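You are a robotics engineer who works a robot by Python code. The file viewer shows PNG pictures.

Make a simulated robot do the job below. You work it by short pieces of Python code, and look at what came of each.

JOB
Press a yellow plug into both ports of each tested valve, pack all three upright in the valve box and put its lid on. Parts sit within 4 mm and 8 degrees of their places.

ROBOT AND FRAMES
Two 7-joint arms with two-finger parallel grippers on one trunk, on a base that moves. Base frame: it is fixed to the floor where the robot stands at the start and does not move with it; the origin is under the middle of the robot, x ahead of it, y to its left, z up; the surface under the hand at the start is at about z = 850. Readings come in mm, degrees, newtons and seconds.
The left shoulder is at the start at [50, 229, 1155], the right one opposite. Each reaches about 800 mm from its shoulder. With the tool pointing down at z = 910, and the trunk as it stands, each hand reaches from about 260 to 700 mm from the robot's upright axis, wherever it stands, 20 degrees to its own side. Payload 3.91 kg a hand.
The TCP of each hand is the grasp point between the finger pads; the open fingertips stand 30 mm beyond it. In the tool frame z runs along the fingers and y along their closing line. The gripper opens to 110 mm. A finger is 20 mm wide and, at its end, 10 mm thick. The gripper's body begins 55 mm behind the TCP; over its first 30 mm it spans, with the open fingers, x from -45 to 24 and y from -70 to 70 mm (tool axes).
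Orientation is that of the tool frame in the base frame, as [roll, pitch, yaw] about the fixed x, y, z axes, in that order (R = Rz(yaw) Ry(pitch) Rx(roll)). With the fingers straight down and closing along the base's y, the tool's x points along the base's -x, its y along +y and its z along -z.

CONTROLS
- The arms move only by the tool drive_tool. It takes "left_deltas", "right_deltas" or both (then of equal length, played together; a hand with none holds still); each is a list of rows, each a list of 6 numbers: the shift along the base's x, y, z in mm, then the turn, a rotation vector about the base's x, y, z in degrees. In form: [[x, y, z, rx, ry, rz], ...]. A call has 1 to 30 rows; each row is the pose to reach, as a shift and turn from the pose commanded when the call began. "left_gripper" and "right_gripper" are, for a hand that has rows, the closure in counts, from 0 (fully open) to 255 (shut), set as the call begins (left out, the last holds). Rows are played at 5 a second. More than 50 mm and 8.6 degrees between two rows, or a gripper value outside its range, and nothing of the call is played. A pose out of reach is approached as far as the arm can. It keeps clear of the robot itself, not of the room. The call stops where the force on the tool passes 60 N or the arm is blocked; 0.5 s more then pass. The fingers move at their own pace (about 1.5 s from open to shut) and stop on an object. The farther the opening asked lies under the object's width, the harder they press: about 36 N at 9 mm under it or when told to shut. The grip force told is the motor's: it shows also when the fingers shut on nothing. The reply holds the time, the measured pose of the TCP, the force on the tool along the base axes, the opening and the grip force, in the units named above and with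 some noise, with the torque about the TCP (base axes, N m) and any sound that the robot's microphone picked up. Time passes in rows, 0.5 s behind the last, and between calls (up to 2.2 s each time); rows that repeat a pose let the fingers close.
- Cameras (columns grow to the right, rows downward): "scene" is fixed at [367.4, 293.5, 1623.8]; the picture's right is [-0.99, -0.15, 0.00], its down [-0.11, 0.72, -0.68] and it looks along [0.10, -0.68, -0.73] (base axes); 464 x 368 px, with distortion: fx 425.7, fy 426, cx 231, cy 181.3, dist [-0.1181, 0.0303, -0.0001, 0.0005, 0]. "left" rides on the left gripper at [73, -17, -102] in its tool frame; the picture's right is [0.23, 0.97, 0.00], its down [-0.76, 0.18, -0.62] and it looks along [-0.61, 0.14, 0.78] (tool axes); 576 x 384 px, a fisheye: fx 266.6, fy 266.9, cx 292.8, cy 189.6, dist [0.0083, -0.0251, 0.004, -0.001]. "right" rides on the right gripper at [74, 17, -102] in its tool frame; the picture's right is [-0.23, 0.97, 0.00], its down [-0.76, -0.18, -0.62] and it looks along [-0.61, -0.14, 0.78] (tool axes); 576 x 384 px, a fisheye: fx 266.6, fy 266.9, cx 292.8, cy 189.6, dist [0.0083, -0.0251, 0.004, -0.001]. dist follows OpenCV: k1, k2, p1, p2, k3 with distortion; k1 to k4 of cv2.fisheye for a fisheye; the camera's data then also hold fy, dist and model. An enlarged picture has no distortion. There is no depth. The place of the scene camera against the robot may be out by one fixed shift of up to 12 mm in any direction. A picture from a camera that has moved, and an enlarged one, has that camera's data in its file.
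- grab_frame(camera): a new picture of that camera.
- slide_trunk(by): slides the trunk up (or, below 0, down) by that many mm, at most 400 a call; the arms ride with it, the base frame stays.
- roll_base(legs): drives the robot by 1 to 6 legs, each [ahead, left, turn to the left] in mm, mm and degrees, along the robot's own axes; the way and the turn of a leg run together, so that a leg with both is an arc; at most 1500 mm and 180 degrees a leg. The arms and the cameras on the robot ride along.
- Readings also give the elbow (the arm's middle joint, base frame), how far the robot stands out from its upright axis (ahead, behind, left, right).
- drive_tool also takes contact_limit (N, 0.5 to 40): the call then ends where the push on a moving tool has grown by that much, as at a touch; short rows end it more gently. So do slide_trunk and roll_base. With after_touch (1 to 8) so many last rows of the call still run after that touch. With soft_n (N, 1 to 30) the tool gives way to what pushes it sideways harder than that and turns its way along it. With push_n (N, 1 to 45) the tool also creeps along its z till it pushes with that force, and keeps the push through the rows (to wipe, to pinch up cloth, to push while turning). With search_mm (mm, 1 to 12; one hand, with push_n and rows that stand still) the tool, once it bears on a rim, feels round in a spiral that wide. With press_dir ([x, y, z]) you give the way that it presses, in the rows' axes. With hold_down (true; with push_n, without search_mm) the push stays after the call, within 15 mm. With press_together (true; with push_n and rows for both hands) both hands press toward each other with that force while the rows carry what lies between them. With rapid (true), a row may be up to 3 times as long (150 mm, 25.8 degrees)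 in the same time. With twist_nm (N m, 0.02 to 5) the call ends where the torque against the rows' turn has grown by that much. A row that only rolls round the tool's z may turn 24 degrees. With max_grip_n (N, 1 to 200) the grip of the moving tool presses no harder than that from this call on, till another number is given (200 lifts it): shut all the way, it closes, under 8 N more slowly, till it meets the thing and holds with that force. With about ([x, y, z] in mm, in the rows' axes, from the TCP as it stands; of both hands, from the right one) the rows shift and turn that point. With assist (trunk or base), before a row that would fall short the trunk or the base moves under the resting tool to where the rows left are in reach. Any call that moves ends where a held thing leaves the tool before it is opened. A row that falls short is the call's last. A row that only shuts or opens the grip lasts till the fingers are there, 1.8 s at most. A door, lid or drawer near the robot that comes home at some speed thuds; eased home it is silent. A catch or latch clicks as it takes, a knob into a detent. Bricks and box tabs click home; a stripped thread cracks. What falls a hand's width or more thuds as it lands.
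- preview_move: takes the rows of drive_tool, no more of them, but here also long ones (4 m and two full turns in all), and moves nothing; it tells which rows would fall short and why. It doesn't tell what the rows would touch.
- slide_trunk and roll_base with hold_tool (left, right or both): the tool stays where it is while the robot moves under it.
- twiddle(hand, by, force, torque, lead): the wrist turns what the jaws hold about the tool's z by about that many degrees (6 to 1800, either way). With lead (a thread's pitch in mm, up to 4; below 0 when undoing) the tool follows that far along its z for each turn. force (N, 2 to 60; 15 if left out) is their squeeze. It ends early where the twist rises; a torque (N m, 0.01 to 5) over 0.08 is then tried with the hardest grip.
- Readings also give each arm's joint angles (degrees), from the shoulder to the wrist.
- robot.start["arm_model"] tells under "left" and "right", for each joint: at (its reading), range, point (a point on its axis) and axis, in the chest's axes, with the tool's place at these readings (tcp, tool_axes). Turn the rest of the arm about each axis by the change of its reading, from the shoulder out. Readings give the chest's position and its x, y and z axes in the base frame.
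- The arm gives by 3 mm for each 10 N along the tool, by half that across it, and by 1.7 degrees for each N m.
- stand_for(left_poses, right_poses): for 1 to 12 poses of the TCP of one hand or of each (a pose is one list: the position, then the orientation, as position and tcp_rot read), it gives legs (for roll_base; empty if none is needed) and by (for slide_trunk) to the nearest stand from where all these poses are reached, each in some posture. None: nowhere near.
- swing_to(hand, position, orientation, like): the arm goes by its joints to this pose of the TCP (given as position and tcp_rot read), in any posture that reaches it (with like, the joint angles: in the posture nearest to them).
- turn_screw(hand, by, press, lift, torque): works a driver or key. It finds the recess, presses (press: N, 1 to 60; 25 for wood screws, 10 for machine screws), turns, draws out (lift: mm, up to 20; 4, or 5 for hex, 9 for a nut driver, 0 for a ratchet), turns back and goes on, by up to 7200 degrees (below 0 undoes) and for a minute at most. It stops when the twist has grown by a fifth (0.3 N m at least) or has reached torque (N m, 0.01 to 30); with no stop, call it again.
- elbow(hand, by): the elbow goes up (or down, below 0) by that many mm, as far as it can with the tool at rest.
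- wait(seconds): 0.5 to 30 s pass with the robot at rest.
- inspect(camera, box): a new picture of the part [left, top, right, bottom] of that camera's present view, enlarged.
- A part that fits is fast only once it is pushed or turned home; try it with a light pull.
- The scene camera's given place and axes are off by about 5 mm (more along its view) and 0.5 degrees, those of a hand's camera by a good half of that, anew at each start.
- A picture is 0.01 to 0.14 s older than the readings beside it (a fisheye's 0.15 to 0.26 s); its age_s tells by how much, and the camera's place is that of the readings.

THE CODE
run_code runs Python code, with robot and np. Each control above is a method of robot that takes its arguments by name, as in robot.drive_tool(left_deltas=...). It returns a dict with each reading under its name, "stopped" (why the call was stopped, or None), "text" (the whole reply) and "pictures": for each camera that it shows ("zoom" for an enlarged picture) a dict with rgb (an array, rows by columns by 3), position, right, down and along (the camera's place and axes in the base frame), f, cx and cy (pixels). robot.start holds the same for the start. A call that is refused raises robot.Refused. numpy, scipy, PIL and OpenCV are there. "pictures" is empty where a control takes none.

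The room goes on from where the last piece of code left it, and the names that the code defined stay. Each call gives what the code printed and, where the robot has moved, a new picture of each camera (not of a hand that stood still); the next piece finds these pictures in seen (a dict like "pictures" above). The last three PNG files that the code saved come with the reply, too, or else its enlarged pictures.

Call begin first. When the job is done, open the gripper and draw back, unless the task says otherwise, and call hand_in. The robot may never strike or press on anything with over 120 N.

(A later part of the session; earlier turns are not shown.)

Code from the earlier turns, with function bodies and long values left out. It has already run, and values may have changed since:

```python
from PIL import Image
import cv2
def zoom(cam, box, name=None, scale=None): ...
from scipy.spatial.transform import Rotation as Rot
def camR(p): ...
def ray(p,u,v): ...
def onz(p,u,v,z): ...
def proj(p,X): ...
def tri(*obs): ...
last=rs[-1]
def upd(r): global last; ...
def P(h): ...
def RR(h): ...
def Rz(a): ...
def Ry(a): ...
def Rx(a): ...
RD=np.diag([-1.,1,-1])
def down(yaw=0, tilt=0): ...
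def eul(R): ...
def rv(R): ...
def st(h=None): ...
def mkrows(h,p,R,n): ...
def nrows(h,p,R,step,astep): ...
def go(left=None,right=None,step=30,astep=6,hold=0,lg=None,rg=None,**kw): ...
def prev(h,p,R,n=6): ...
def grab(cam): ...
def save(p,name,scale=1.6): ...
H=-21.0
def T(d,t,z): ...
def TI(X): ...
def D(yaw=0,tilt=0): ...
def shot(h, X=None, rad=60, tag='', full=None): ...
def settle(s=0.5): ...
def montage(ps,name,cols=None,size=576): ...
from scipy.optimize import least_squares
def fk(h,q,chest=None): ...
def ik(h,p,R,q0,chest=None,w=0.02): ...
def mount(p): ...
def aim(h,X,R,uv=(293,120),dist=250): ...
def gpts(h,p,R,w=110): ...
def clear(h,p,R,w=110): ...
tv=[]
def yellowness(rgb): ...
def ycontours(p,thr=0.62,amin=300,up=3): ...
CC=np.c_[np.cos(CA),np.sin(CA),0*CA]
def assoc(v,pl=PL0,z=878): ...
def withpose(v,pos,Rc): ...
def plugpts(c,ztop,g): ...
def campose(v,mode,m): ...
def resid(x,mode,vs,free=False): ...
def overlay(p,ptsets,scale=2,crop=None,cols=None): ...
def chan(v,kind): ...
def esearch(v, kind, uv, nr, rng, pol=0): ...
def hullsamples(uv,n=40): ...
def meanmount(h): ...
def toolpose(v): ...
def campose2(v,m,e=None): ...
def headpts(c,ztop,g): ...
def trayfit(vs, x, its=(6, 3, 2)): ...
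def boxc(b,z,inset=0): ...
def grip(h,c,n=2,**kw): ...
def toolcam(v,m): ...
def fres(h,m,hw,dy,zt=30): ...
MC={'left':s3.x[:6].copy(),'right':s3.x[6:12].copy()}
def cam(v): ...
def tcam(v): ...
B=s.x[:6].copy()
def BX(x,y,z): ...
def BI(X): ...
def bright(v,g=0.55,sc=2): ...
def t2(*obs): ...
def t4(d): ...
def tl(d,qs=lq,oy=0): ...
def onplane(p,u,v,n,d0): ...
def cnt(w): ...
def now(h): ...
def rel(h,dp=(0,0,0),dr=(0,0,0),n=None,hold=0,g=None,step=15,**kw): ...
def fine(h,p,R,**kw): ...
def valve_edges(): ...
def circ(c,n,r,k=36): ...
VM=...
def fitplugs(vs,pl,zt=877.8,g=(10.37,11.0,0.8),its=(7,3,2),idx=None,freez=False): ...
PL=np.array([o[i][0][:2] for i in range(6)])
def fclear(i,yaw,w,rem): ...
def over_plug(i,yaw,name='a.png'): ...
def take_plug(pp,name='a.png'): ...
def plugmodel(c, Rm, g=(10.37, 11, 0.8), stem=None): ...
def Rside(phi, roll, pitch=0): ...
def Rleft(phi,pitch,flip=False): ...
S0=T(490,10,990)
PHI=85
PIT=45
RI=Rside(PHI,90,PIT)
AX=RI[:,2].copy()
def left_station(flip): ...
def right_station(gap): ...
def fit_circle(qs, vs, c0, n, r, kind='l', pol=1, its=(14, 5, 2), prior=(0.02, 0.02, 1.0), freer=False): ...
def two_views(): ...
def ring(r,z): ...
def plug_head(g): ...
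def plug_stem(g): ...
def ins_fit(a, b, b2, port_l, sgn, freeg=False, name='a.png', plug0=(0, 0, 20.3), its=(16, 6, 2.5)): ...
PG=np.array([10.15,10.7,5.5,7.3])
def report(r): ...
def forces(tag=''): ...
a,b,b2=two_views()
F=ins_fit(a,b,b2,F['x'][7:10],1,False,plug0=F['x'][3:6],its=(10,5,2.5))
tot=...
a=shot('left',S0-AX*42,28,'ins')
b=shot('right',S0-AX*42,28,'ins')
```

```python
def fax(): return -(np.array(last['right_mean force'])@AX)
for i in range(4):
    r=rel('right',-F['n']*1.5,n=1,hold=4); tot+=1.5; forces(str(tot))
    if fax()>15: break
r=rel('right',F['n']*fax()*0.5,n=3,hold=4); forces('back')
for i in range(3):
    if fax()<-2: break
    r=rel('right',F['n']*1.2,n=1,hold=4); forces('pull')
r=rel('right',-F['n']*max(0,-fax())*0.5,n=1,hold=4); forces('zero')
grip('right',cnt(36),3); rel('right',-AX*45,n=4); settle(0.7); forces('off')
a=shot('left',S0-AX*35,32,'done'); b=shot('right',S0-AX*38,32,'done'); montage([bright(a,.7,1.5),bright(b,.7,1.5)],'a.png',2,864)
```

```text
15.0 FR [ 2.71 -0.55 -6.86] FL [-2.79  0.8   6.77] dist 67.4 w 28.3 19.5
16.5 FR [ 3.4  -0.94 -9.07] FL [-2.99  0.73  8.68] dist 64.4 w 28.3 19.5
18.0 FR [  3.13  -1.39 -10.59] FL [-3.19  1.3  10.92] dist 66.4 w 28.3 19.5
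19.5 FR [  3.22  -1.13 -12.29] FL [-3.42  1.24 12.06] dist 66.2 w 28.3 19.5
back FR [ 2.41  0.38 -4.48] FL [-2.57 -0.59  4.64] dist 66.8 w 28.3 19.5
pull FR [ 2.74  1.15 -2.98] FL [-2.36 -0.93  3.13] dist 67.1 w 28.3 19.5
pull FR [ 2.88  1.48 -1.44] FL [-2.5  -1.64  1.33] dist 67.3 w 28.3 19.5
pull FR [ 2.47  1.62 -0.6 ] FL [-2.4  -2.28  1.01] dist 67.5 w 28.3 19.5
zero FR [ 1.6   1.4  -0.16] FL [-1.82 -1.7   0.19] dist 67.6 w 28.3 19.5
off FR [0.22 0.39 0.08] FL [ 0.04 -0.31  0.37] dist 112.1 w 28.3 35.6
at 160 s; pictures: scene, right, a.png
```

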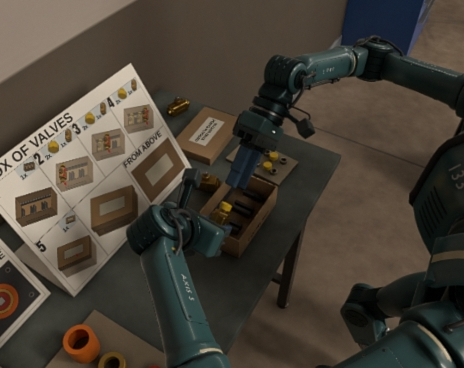

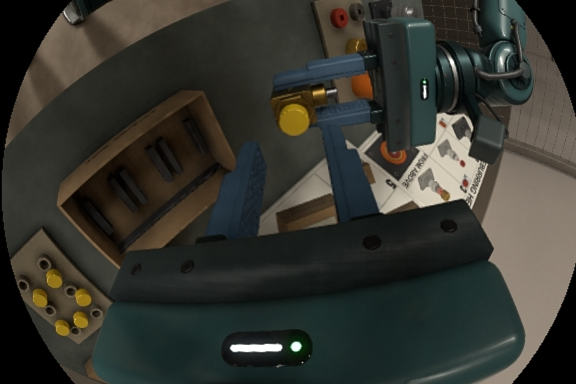

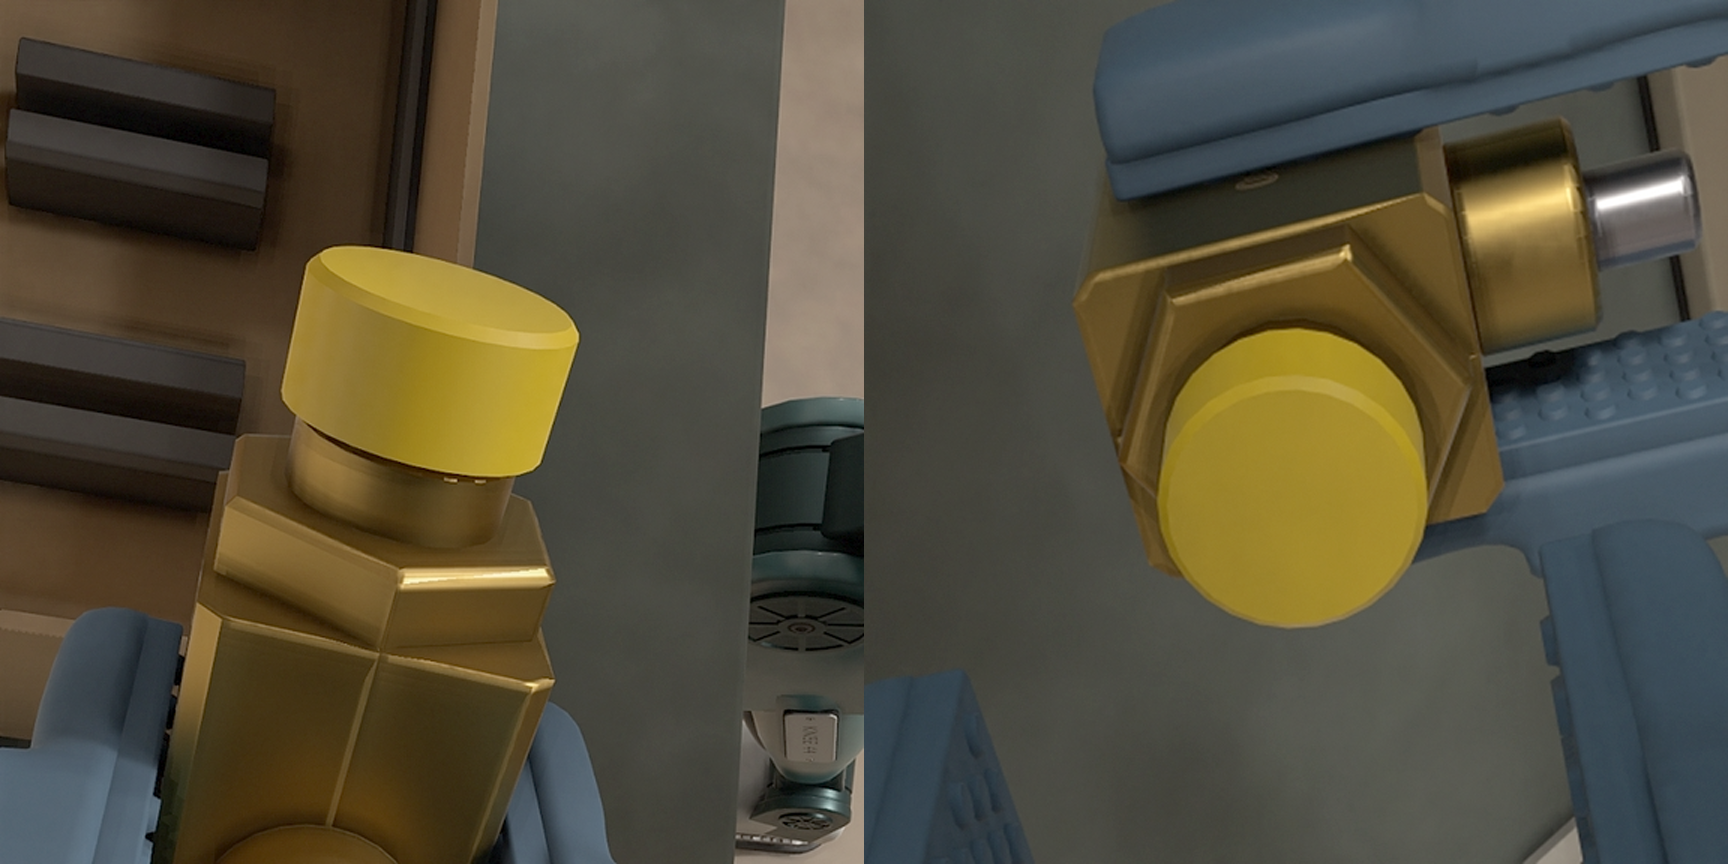

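```python
def seat_fit(v,q,c0,n,its=(10,4,2)):
    # c0: expected centre of the head's outer face, n: outward axis
    n=np.array(n,float); a_=np.cross(n,[0.3,0.5,0.81]); a_/=np.linalg.norm(a_); Rm=np.c_[a_,np.cross(-n,a_),-n]; x=np.zeros(3)
    for rng in its:
        pts,nr=hullsamples(proj(q,plug_head(PG)@Rm.T+c0+Rm@x),60); e,s=esearch(v,'y',pts,nr,rng,-1); ok=s>4; nr=nr[ok]; d=(e[ok]*nr).sum(1)
        s=least_squares(lambda x:np.r_[(proj(q,plug_head(PG)@Rm.T+c0+Rm@x)@nr.T).max(0)-d,x[:2]*20],x,loss='soft_l1'); x=s.x
    return -x[2],np.median(np.abs(s.fun))
print('stands proud by',seat_fit(a,tcam(a),F['x'][7:10]+[10.7,0,0],[1,0,0]))
rel('right',AX*45,n=4); grip('right',255,3); forces('regrip')
rel('right',-AX*3.5,n=2,hold=5); forces('pull')
rel('right',AX*3.5,n=2,hold=4); forces('zero')
grip('right',cnt(36),3); rel('right',-AX*45,n=4); settle(0.7); forces('off')
a=shot('left',S0-AX*35,32,'done'); print('stands proud by',seat_fit(a,tcam(a),F['x'][7:10]+[10.7,0,0],[1,0,0]))
save(bright(a,.7,1),'a.png',1)
```

```text
stands proud by (np.float64(-0.7178104313496925), np.float64(0.9449167495405533))
regrip FR [-0.16  0.65  0.06] FL [ 0.03 -0.45 -0.02] dist 67.8 w 28.3 19.5
pull FR [0.08 1.87 4.18] FL [-0.24 -2.52 -4.14] dist 67.2 w 28.3 19.5
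zero FR [0.22 1.62 1.48] FL [-0.68 -1.38 -1.77] dist 64.6 w 28.3 19.5
off FR [ 0.28 -0.14 -0.14] FL [ 0.02 -0.11  0.09] dist 112.4 w 28.3 35.5
stands proud by (np.float64(-0.9102006503336939), np.float64(0.760440066611217))
at 168 s; pictures: scene, a.png
```

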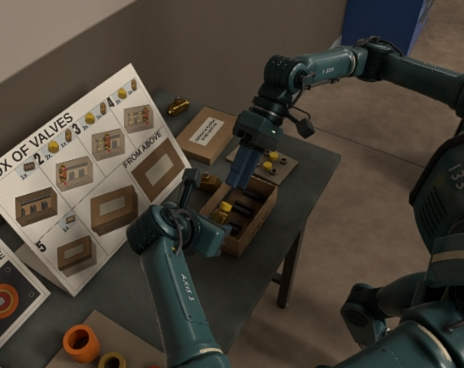

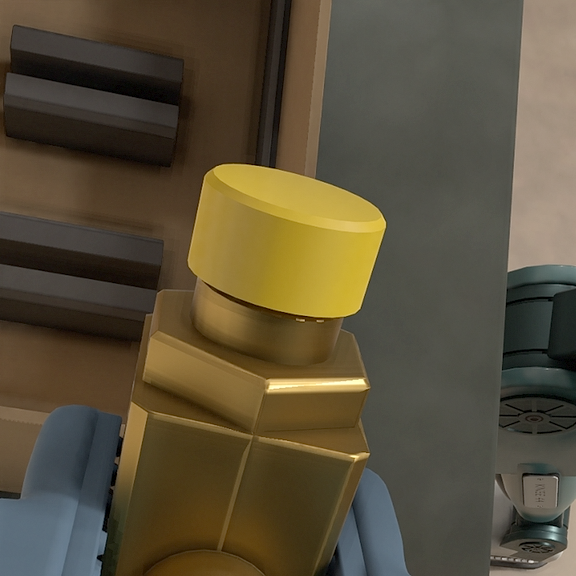

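```python
def right_to_tray(i,yaw):
    go(right=right_station(110))
    go(right=(T(*PL[i],1030),D(yaw,0)))
def flip_left(to):
    # to=1: far port up; turns by way of the middle
    Rm=Rz(H+PHI)@Ry(PIT)@Rz(90)@RD
    go(left=(left_station(0)[0],Rm)); go(left=left_station(to))
right_to_tray(1,-8); flip_left(1); st()
pp=over_plug(1,-8)
```

```text
!! right off by 2.8 mm 0.3 deg
left [ 466.9 -153.9 1001.2] [179.9  44.6  64. ] F [0.1, 0.6, -5.3] w 28.3 g 36.1 q [105.4, 55.7, -115.5, 98.2, -39.2, 56.2, 105.8]
right [ 387.4 -455.8 1028.4] [179.9   0.2 150.9] F [-1.0, -0.3, -0.5] w 35.5 g 0.0 q [92.3, 33.2, -83.1, 91.5, -88.1, 97.9, -113.2]
  fine right [ -1.14   1.3  -48.95] [0.09 0.2  0.09]
plug seen at (array([ 524.77, -289.15,  877.8 ]), 0.5291676005278774) vs [ 524.96 -289.13] in tool [-0.77  0.33 42.57]
at 183 s; pictures: scene, right, left, a.png
```

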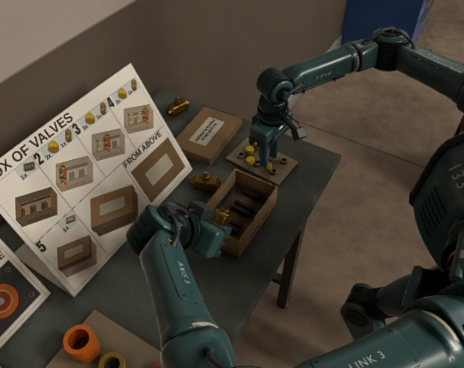

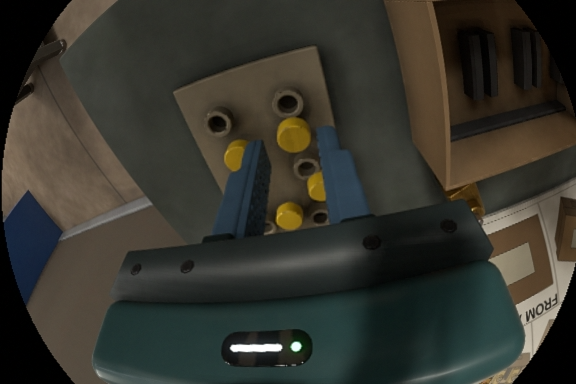

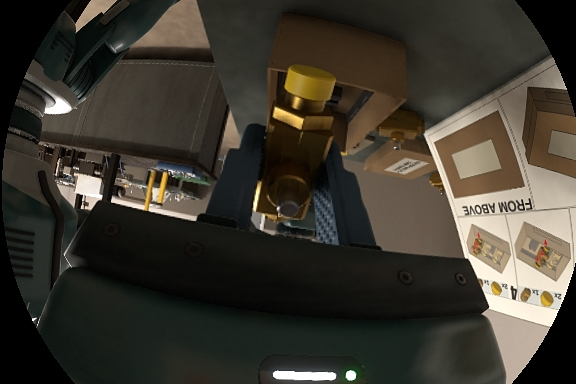

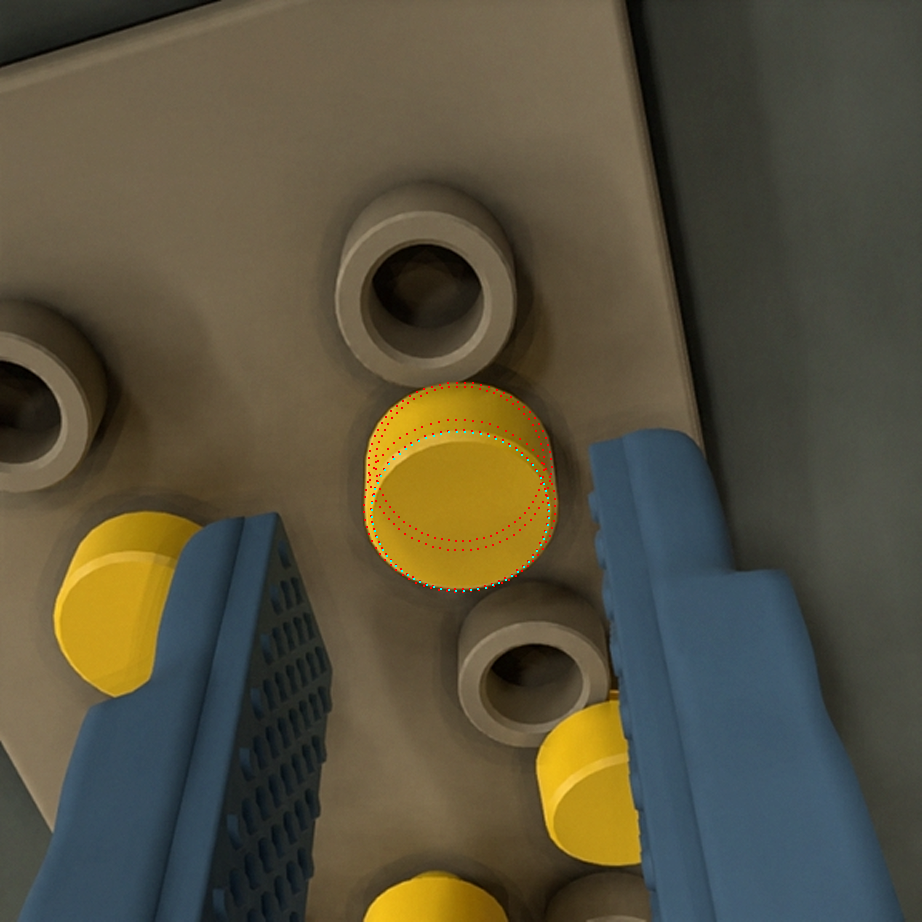

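```python
def fitplug_tilt(vs,c0,its=(6,3,2),tilt0=(0,0),wz=0.1,wt=0.01):
    qs=[cam(v) for v in vs]; x0=np.r_[c0,tilt0]; x=x0.copy(); g=np.array([10.25,10.9,5.5,7.3])
    def M(x):
        Rm=Rz(H)@Rot.from_rotvec([x[3],x[4],0],degrees=True).as_matrix()@RD
        return plug_head(g)@Rm.T+T(*x[:3])
    for rng in its:
        obs=[]
        for v,q in zip(vs,qs):
            pts,nr=hullsamples(proj(q,M(x)),40); e,s=esearch(v,'y',pts,nr,rng,-1); ok=s>4
            if ok.sum()>5: obs.append((q,nr[ok],(e[ok]*nr[ok]).sum(1)))
        s=least_squares(lambda x:np.concatenate([((proj(q,M(x))@nr.T).max(0)-d) for q,nr,d in obs]+[[(x[2]-x0[2])*wz],(x[3:]-x0[3:])*wt]),x,loss='cauchy',f_scale=0.7); x=s.x
    return x,np.median(np.abs(s.fun))
PT={}
for i in range(6):
    PT[i],e=fitplug_tilt(tv,np.r_[PL[i],878]); print(i,PT[i],round(e,2))
```

```text
0 [ 490.83 -301.47  878.37   -0.25   -0.31] 0.29
1 [ 525.78 -289.26  878.85    0.98    8.72] 0.27
2 [ 526.74 -328.71  878.36    0.36   -0.81] 0.26
3 [ 572.22 -284.37  878.84   -3.     11.8 ] 0.29
4 [ 578.39 -349.73  878.36    0.74   -0.97] 0.25
5 [ 591.14 -318.35  878.42   -0.36   -0.36] 0.28
at 183 s; pictures: none, as the robot has not moved
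```

```python
def over_plug(i,yaw,name='a.png'):
    x=PT[i].copy()
    if np.hypot(*x[3:])<2: x[3:]=0
    R=Rz(H)@Rot.from_rotvec([x[3],x[4],0],degrees=True).as_matrix()@Rz(yaw)@RD; top=T(*x[:3]); p=top-R[:,2]*20
    if P('right')[2]>960: go(right=(p-R[:,2]*60,R),rg=cnt(29.5)); settle()
    fine('right',p-R[:,2]*22,R); settle(0.7)
    v=shot('right',top,45,'preplug'); y,e=fitplug_tilt([v],x[:3],tilt0=x[3:],wz=30,wt=10)
    tp,tR=toolpose(v); X=T(*y[:3]); print('plug seen at',y,round(e,2),'vs',x,'in tool',(X-tp)@tR)
    Image.fromarray(overlay(v,[proj(cam(v),plug_head(PG)@R.T+X)],1.3)).save(name)
    return X,tp,tR,R
def take_plug(pp):
    X,tp,tR,R=pp
    r=rel('right',X-R[:,2]*20.5-tp,rv(R@tR.T),n=5,contact_limit=4); settle()
    if r['stopped']: print('STOPPED',r['stopped']); return None
    grip('right',255,3); st('right')
    rel('right',[0,0,50],n=4); settle(0.7)
    return shot('right',P('right')+RR('right')@[0,0,28],30,'plugheld')
pp=over_plug(1,-8)
v=take_plug(pp)
Image.fromarray(overlay(v,[proj(tcam(v),plug_head(PG)+[0,0,20.5])],1.3)).save('b.png')
```

```text
fine right [ 7.24 -3.65 -0.22] [ 4.24  7.53 -0.02]
plug seen at [ 525.42 -288.88  878.85    0.98    8.72] 0.23 vs [ 525.78 -289.26  878.85    0.98    8.72] in tool [-0.36  0.58 41.91]
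right [ 388.8 -458.8  898.6] [-179.5   -8.6  150.9] F [-0.05, 0.09, 0.16] w 19.4 g 36.1 q [80.3, 30.0, -89.3, 81.5, -90.5, 89.3, -120.2]
at 190 s; pictures: scene, right, a.png, b.png
```

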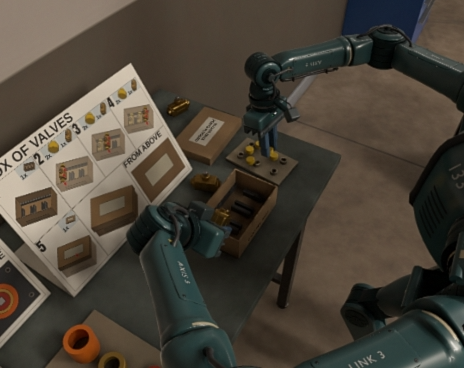

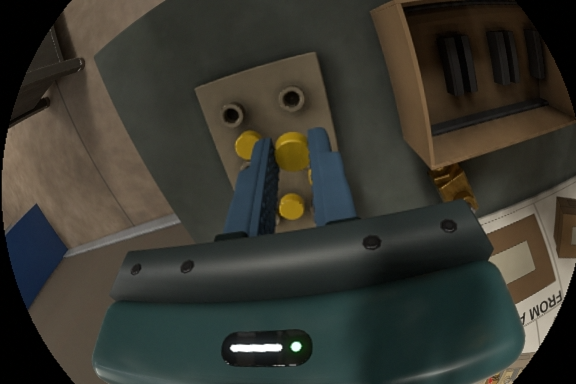

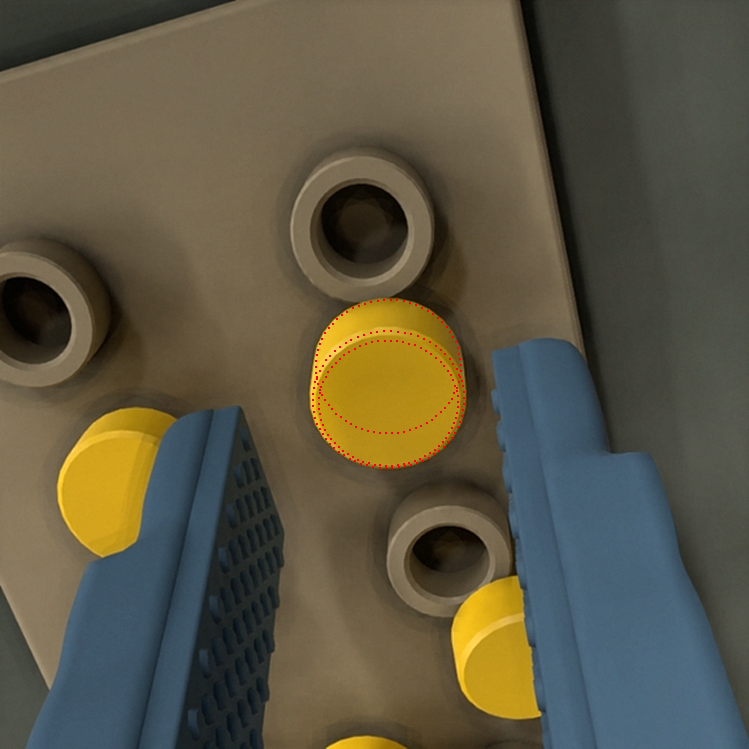

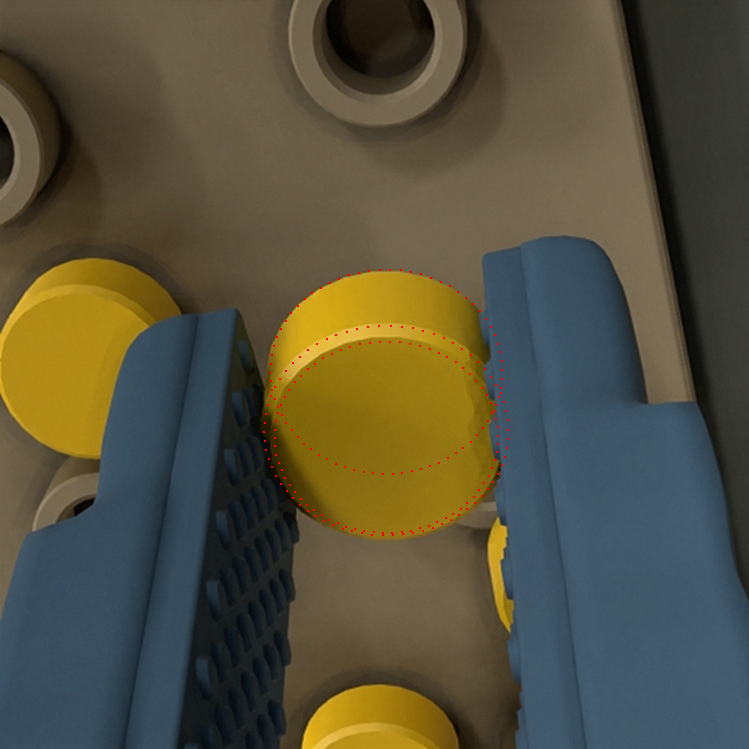

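```python
import inspect as _i
def ins_fit(a,b,b2,port_l,sgn,name='a.png',plug0=(0,0,20.3),its=(16,6,2.5)):
    pL,RL=toolpose(a); pR,RRt=toolpose(b); qa=cam(a); n=RL[:,0]*sgn; g=PG
    def build(x):
        pr=pR+x[:3]; Rp=RRt@Ry(x[6]); c=pr+RRt@x[3:6]; port=pL+RL@x[7:10]
        qb=campose2(b,MC['right'],np.r_[x[:3],0,0,0]); qb2=campose2(b2,MC['right'],np.r_[pr-toolpose(b2)[0],rv(RRt@toolpose(b2)[1].T)])
        S={'headR':(b2,qb2,plug_head(g)@Rp.T+c,'y',-1),'portR':(b,qb,circ(port,n,6.0,72),'l',1)}
        if sgn>0: S.update({'portL':(a,qa,circ(port,n,6.0,72),'l',1),'stemL':(a,qa,plug_stem(g)@Rp.T+c,'y',-1),'headL':(a,qa,plug_head(g)@Rp.T+c,'y',-1)})
        return S,c,Rp,port,qb
    x0=np.r_[0,0,0,plug0,0,port_l]; x=x0.copy()
    sig=np.r_[.8,.8,.8,2,0.3,0.5,1.5,0.4,0.3,0.7]
    for rng in its:
        S,c,Rp,port,qb=build(x); obs={}; dbg={}
        for k,(v,q,X,kind,pol) in S.items():
            pts,nr=hullsamples(proj(q,X),60); e,s=esearch(v,kind,pts,nr,rng if 'port' not in k else min(rng,14),pol); ok=s>(4 if kind=='y' else 3)
            zdir=proj(q,c+Rp[:,2]*10)-proj(q,c); zdir/=np.linalg.norm(zdir)
            if k=='stemL': ok&=nr@zdir>-0.3
            if k=='headL':
                xd=proj(q,c-Rp[:,0]*10)-proj(q,c); xd/=np.linalg.norm(xd); ok&=((pts-proj(q,c+Rp[:,2]*5))@xd>0.9*np.max((pts-proj(q,c+Rp[:,2]*5))@xd))
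                if x[3]>-0.8: ok[:]=False
            if k=='headR': ok&=np.abs(nr@zdir)>0.55
            if k=='portR':
                hl=cv2.convexHull(proj(qb,plug_head(g)@Rp.T+c).astype(np.float32))
                ok&=np.array([cv2.pointPolygonTest(hl,(float(u),float(w)),True)<-10 for u,w in pts])
            if ok.sum()>2: obs[k]=(nr[ok],(e[ok]*nr[ok]).sum(1)); dbg[k]=e[ok]
        def fu(x):
            S=build(x)[0]
            return np.concatenate([(proj(S[k][1],S[k][2])@nr.T).max(0)-d for k,(nr,d) in obs.items()]+[(x-x0)/sig*2])
        nob=sum(len(d) for nr,d in obs.values())
        def loss(z):
            rho=np.array([z,np.ones_like(z),np.zeros_like(z)]); t=1+z[:nob]; w=np.sqrt(t)
            rho[0,:nob]=2*(w-1); rho[1,:nob]=1/w; rho[2,:nob]=-0.5/w**3; return rho
        s=least_squares(fu,x,loss=loss,max_nfev=30); x=s.x
    S,c,Rp,port,qb=build(x); tip=c+Rp[:,2]*(g[1]+g[3])
    print('hands',x[:3],'plug',x[3:7],'port',x[7:10],'med',np.median(np.abs(s.fun[:nob])).round(2),{k:len(o[1]) for k,o in obs.items()})
    err=port-tip; gap=-err@n; lat=err+n*gap; ang=np.degrees(np.cross(Rp[:,2],-n))
    print('gap',round(gap,2),'lateral (right tool)',lat@RRt,'angle',ang@RRt)
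    ims=[overlay(b,[dbg.get('portR',np.zeros((1,2))),np.vstack([proj(qb,S['portR'][2]),proj(qb,S['headR'][2])])],1.3)]
    if sgn>0: ims.append(overlay(a,[np.vstack([dbg[k] for k in dbg if k[-1]=='L']),np.vstack([proj(S[k][1],S[k][2]) for k in S if k[-1]=='L'])],1.3))
    montage(ims,name,len(ims),748)
    return dict(gap=gap,lat=lat,ang=ang,n=n,x=x,tip=tip,pR=pR+x[:3])
def to_station(sgn,port_l):
    go(right=(P('right')+[0,0,90],None)); go(right=right_station(110)); go(right=right_station(45)); settle()
    pL,RL=now('left'); n=RL[:,0]*sgn
    fine('right',pL+RL@port_l+n*(38.5+24),RI); settle(0.7)
    tip=P('right')+RR('right')@[0,0,38]; port=pL+RL@port_l
    a=shot('left',(tip+port)/2,34,'ins') if sgn>0 else shot('left')
    b=shot('right',port,30,'ins'); b2=shot('right',P('right')+RR('right')@[0,0,25],25,'ins')
    return ins_fit(a,b,b2,port_l,sgn,its=(20,12,5,2.5))
F=to_station(-1,np.array([-37.6,-0.1,17.6]))
```

```text
!! right off by 3.5 mm 0 deg
  !! right off by 3.9 mm 0.4 deg
  !! right off by 2.6 mm 0.3 deg
  fine right [  5.32  15.24 -17.68] [ 0.03  0.3  -0.05]
hands [ 0.31 -0.18 -0.88] plug [ 0.03  0.08 19.95 -0.15] port [-37.75  -0.15  17.1 ] med 0.42 {'headR': 34, 'portR': 47}
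gap 22.59 lateral (right tool) [ 0.28  1.   -0.  ] angle [-0.4 -0.3 -0. ]
at 196 s; pictures: scene, right, a.png
```

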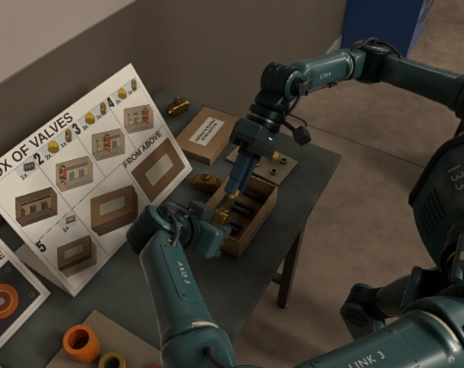

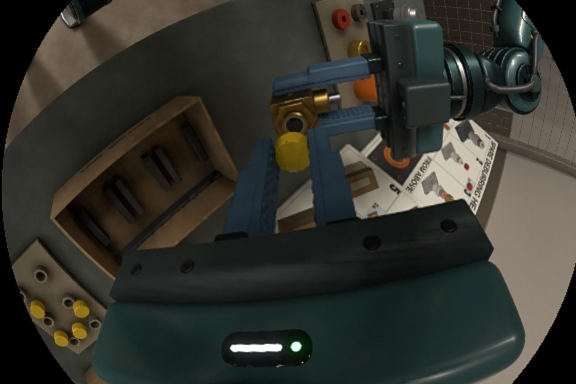

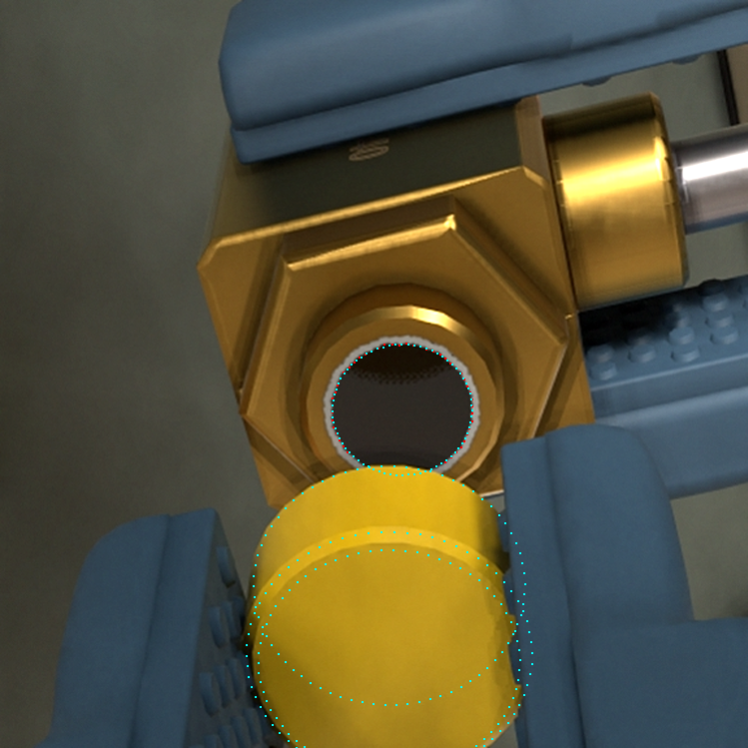

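```python
def press(F,fmax=16):
    n=F['n']
    rel('right',F['lat']-n*(F['gap']-6),n=3,hold=2); rel('right',-n*6,n=2,hold=3); forces('0')
    snap=False; tot=0
    for i in range(14):
        r=rel('right',-n*1.5,n=1,hold=3); tot+=1.5; snap|='snap' in r['text']; forces(str(tot))
        if (snap and fax()>11) or fax()>fmax: break
    if not snap: print('NO SNAP'); return False
    rel('right',n*(fax()/1.25+2.0),n=4,hold=4); forces('pull')
    for i in range(3):
        if fax()<-2.5: break
        rel('right',n*1.5,n=1,hold=4); forces('pull')
    held=fax()<-2.5; print('holds a pull:',held)
    rel('right',n*fax()/1.25,n=2,hold=3); forces('zero')
    return held
def release_plug(name='b.png'):
    grip('right',cnt(36),3); rel('right',-AX*45,n=4); settle(0.7); forces('off')
    a=shot('left',P('left')+RR('left')@[20,0,17],45,'done'); b=shot('right',S0-AX*38,32,'done'); montage([bright(a,.7,1.3),bright(b,.7,1.3)],name,2,748)
    return a,b
ok=press(F)
if ok: a,b=release_plug()
```

```text
0 FR [0.08 0.2  0.27] FL [-0.12 -0.15  0.11] dist 78.1 w 28.3 19.4
1.5 FR [ 1.64 -0.69 -1.09] FL [-1.16  0.13  1.18] dist 75.9 w 28.3 19.4
3.0 FR [ 1.68 -0.74 -1.04] FL [-1.58  0.84  1.11] dist 74.4 w 28.3 19.4
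4.5 FR [ 2.06 -0.92 -2.21] FL [-1.83  0.9   2.49] dist 74.9 w 28.3 19.4
6.0 FR [ 2.36 -1.07 -2.98] FL [-2.05  0.41  3.63] dist 75.4 w 28.3 19.4
7.5 FR [ 2.08 -0.99 -4.75] FL [-2.42  0.88  4.81] dist 74.7 w 28.3 19.4
9.0 FR [ 2.35 -1.52 -5.65] FL [-1.65  1.51  5.54] dist 73.4 w 28.3 19.4
10.5 FR [ 2.29 -1.81 -6.54] FL [-2.09  1.77  6.65] dist 72.2 w 28.3 19.4
12.0 FR [ 2.22 -2.04 -6.45] FL [-2.54  2.02  6.46] dist 69.6 w 28.3 19.4
  >> heard: snap
13.5 FR [ 2.18 -2.21 -6.06] FL [-2.25  1.75  6.56] dist 69.7 w 28.3 19.4
15.0 FR [ 2.11 -2.28 -5.91] FL [-2.23  1.99  6.46] dist 68.6 w 28.3 19.4
16.5 FR [ 2.55 -1.58 -8.17] FL [-2.7   1.51  8.61] dist 68.2 w 28.3 19.4
18.0 FR [  2.86  -2.76 -10.17] FL [-2.77  2.44 10.2 ] dist 67.8 w 28.3 19.4
19.5 FR [  3.55  -3.42 -11.61] FL [-3.77  3.24 11.9 ] dist 68.3 w 28.3 19.4
pull FR [ 1.47 -1.78  0.65] FL [-1.25  1.58 -0.51] dist 68.0 w 28.3 19.4
pull FR [ 1.06 -1.26  4.4 ] FL [-0.63  1.05 -4.01] dist 68.0 w 28.3 19.4
holds a pull: True
zero FR [ 1.31 -2.64 -0.37] FL [-1.34  3.04  0.53] dist 67.7 w 28.3 19.4
off FR [-0.03  0.15 -0.23] FL [-0.39 -0.36  0.43] dist 110.8 w 28.3 35.1
at 217 s; pictures: scene, right, b.png
```

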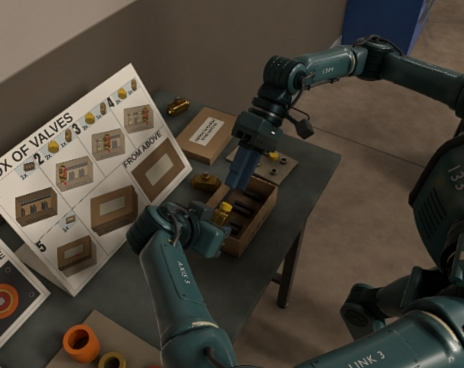

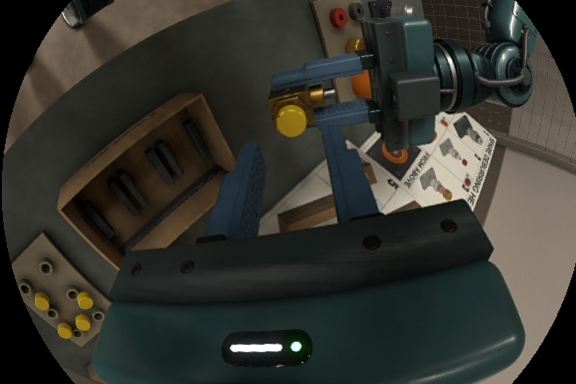

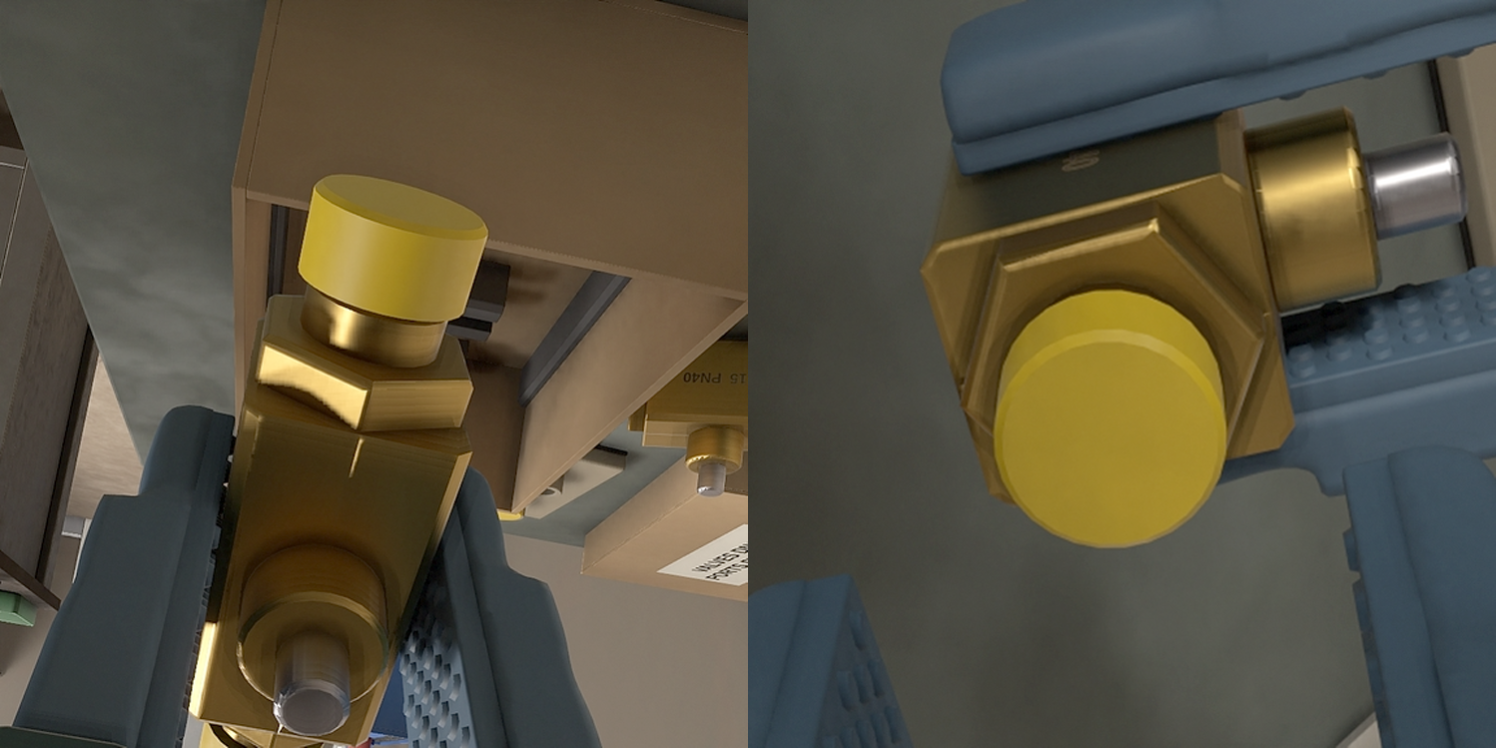

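```python
def park_right(): 
    go(right=right_station(110)); go(right=(T(480,-340,1050),D(0,0)))
STG=T(500,65,850)
def stage_valve(flip):
    if flip: 
        go(left=(T(490,40,1000),D(PHI+180,0))); go(left=(T(490,50,990),D(135,0)))
    go(left=(STG+[0,0,110],D(B[2],0))); settle()
    fine('left',STG+[0,0,33.6+8],D(B[2],0)); settle(); st('left')
    for i in range(12):
        rel('left',[0,0,-1.5 if i else -5],n=1,hold=3); fz=last['left_mean force'][2]
        if fz>-0.5: break
    st('left')
    grip('left',cnt(45),3); rel('left',[0,0,30],n=3); settle(0.7)
    return shot('left',STG+[0,0,16],62,'staged')
park_right()
v=stage_valve(1)
VP=np.vstack([VM,circ([48,0,0],[1,0,0],9.2),circ([-48,0,0],[1,0,0],9.2),circ([0,0,27],[0,0,1],9)])
Image.fromarray(overlay(v,[proj(cam(v),VP@Rz(H+B[2]).T+STG+[0,0,16])],1.6)).save('a.png')
```

```text
fine left [  0.94  -0.51 -68.14] [-0.24 -0.23 -0.11]
left [ 490.1 -116.   890.1] [-179.8   -0.2  158.2] F [-0.16, 0.21, -4.44] w 28.3 g 36.2 q [97.7, 43.7, -114.9, 98.8, -87.0, 69.6, -127.8]
left [ 490.7 -118.8  882.4] [-179.8    0.1  158.3] F [-0.19, -0.04, 0.13] w 28.3 g 36.1 q [96.8, 43.2, -115.1, 98.5, -87.7, 68.9, -127.4]
at 241 s; pictures: scene, right, left, a.png
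```

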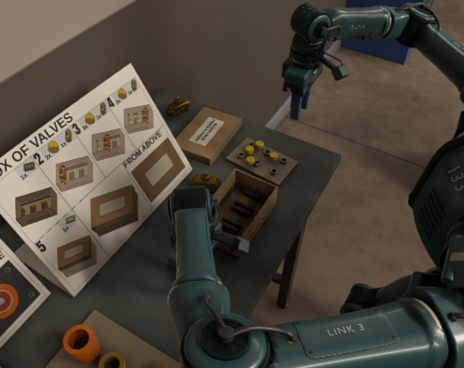

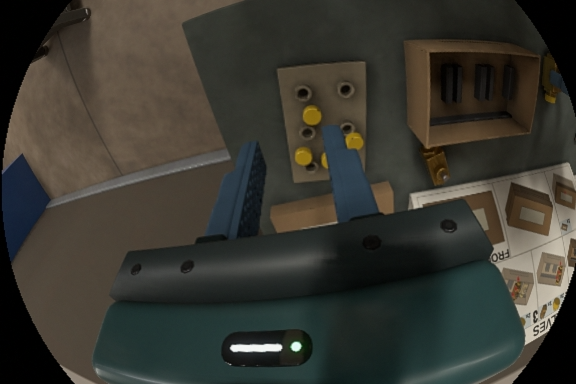

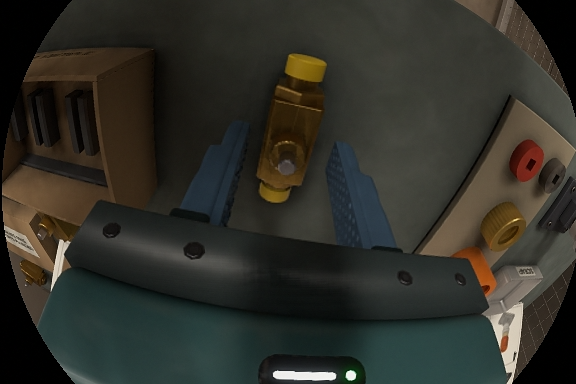

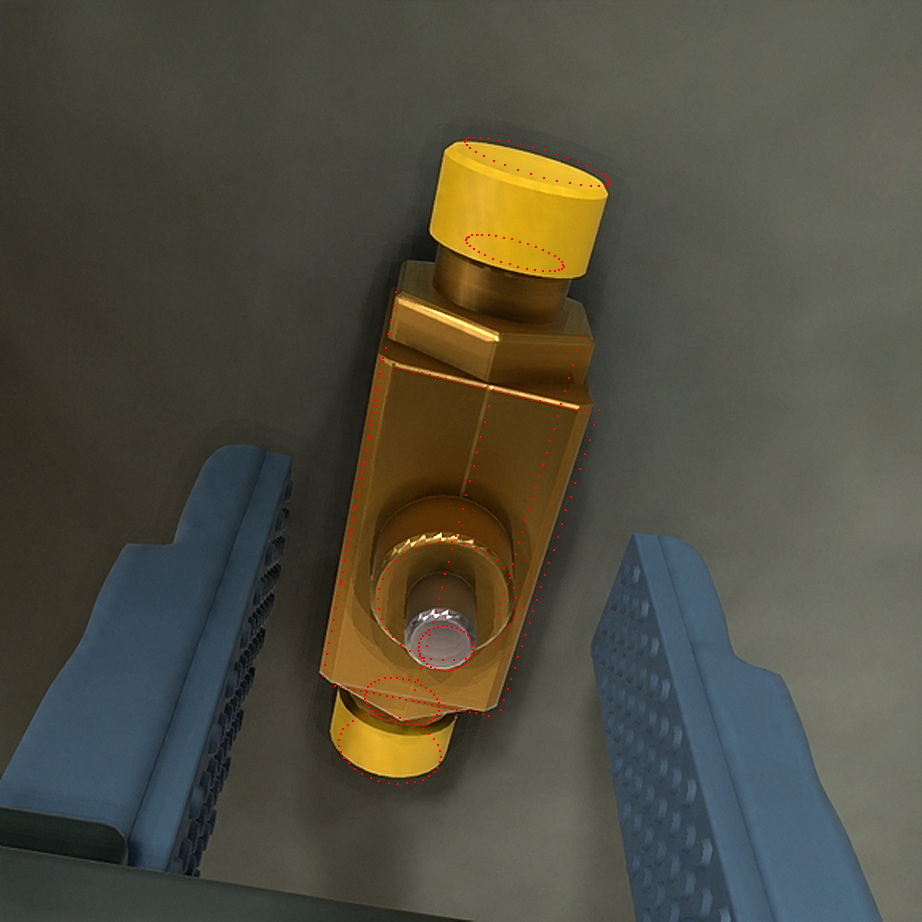

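```python
def fit_valve(vq,c0,R0,plugs=True,sig=(3,3,0.3,0.2,0.2,3),its=(12,6,3),name=None,scale=1.4):
    # vq: list of (view, camera); pose = c0+R0@x[:3], R0@rot(x[3:])
    x=np.zeros(6); sig=np.array(sig,float)
    segs=[([24.8,-10,16],[24.8,10,16]),([-24.8,-10,16],[-24.8,10,16]),([-22,14,14],[22,14,14]),([-22,-14,14],[22,-14,14])]
    def pose(x): return c0+R0@x[:3],R0@Rot.from_rotvec(x[3:],degrees=True).as_matrix()
    hull={'stem':(circ([0,0,36.8],[0,0,1],4.0,48),'rgb',0)}
    if plugs:
        for s_ in(1,-1): hull['p%d'%s_]=(np.vstack([circ([s_*47,0,0],[1,0,0],9.2,48),circ([s_*46.1,0,0],[1,0,0],10.1,48),circ([s_*37,0,0],[1,0,0],10.1,48)]),'y',-1)
    for rng in its:
        c,R=pose(x); ob=[]; dbg=[[] for _ in vq]
        for j,(v,q) in enumerate(vq):
            cl=(q['position']-c)@R
            for k,(Xl,kind,pol) in hull.items():
                pts,nr=hullsamples(proj(q,Xl@R.T+c),40); e,s=esearch(v,kind,pts,nr,rng,pol); ok=s>4
                if k[0]=='p':
                    sg=int(k[1:]); od=proj(q,c+R[:,0]*sg*50)-proj(q,c+R[:,0]*sg*40); od/=np.linalg.norm(od); ok&=nr@od>-0.2
                else:
                    od=proj(q,c+R[:,2]*40)-proj(q,c+R[:,2]*30); od/=np.linalg.norm(od); ok&=nr@od>-0.2
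                if ok.sum()>2: ob.append(('h',q,Xl,nr[ok],(e[ok]*nr[ok]).sum(1))); dbg[j].append(e[ok])
            for i,(a_,b_) in enumerate(segs):
                Xl=np.linspace(a_,b_,16)
                if i<2 and cl[0]*a_[0]<0 and plugs: continue
                if i>=2 and cl[1]*np.sign(a_[1])>14: Xl[:,2]=-14.5
                uv=proj(q,Xl@R.T+c); t=uv[-1]-uv[0]; t/=np.linalg.norm(t); nr=np.tile([t[1],-t[0]],(16,1))
                e,s=esearch(v,'rgb',uv,nr,rng); ok=s>3
                if ok.sum()>2: ob.append(('l',q,Xl[ok],nr[ok],(e[ok]*nr[ok]).sum(1))); dbg[j].append(e[ok])
        def fu(x):
            c,R=pose(x); o=[]
            for kind,q,Xl,nr,d in ob:
                uv=np.atleast_2d(proj(q,Xl@R.T+c)); o.append(((uv@nr.T).max(0) if kind=='h' else (uv*nr).sum(1))-d)
            return np.concatenate(o+[x/sig*2])
        nob=sum(len(o[4]) for o in ob)
        def loss(z):
            rho=np.array([z,np.ones_like(z),np.zeros_like(z)]); t=1+z[:nob]/2
            rho[0,:nob]=2*np.log(t); rho[1,:nob]=1/t; rho[2,:nob]=-0.5/t**2; return rho
        s=least_squares(fu,x,loss=loss,max_nfev=30); x=s.x
    c,R=pose(x); print('  valve fit',x,'med',np.median(np.abs(s.fun[:nob])).round(2))
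    if name:
        M=np.vstack([VM]+([circ([s_*47,0,0],[1,0,0],9.2) for s_ in(1,-1)] if plugs else []))
        montage([overlay(v,[np.vstack(d),proj(q,M@R.T+c)],scale) for (v,q),d in zip(vq,dbg)],name,len(vq),int(576*scale))
    return c,R
def take_bonnet(v,name='a.png'):
    c,R=fit_valve([(v,cam(v))],STG+[0,0,16],Rz(H+B[2])); tp,tR=toolpose(v)
    Rt=R@RD; Rt=down(np.degrees(np.arctan2(R[1,0],R[0,0])))
    print(' to bonnet',c+[0,0,47.7]-tp,rv(Rt@tR.T))
    rel('left',c+[0,0,47.7]-tp,rv(Rt@tR.T),n=2,hold=2); grip('left',255,3); st('left')
    rel('left',[0,0,85],n=6); settle(1); st('left')
    v=shot('left',P('left')+RR('left')@[0,0,45],62,'bonnet')
    c,R=fit_valve([(v,tcam(v))],np.array([0,0,47.7]),RD,sig=(2,0.5,0.7,0.5,1.5,2),name=name)
    print('in hand',c,rv(R@RD.T)); return c,R
Vc,VR=take_bonnet(v)
```

```text
valve fit [-0.37 -0.75  0.1   0.   -0.03  0.21] med 0.59
 to bonnet [-0.25 -1.29  1.31] [ 0.23 -0.13  0.19]
left [ 490.1 -118.7  913.2] [180.    0.4 158.2] F [0.17, -0.07, 0.09] w 18.6 g 35.8 q [99.8, 44.2, -113.5, 100.2, -86.1, 72.3, -127.1]
left [ 489.4 -118.4  996.2] [180.    0.4 158.2] F [0.28, 0.26, -4.47] w 18.5 g 35.8 q [108.4, 45.4, -109.5, 100.8, -78.8, 81.4, -128.7]
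  valve fit [ 0.48 -0.2   0.18  0.41  0.39  0.36] med 0.85
in hand [-0.48 -0.2  47.52] [-0.41  0.39 -0.36]
at 246 s; pictures: scene, left, a.png
```

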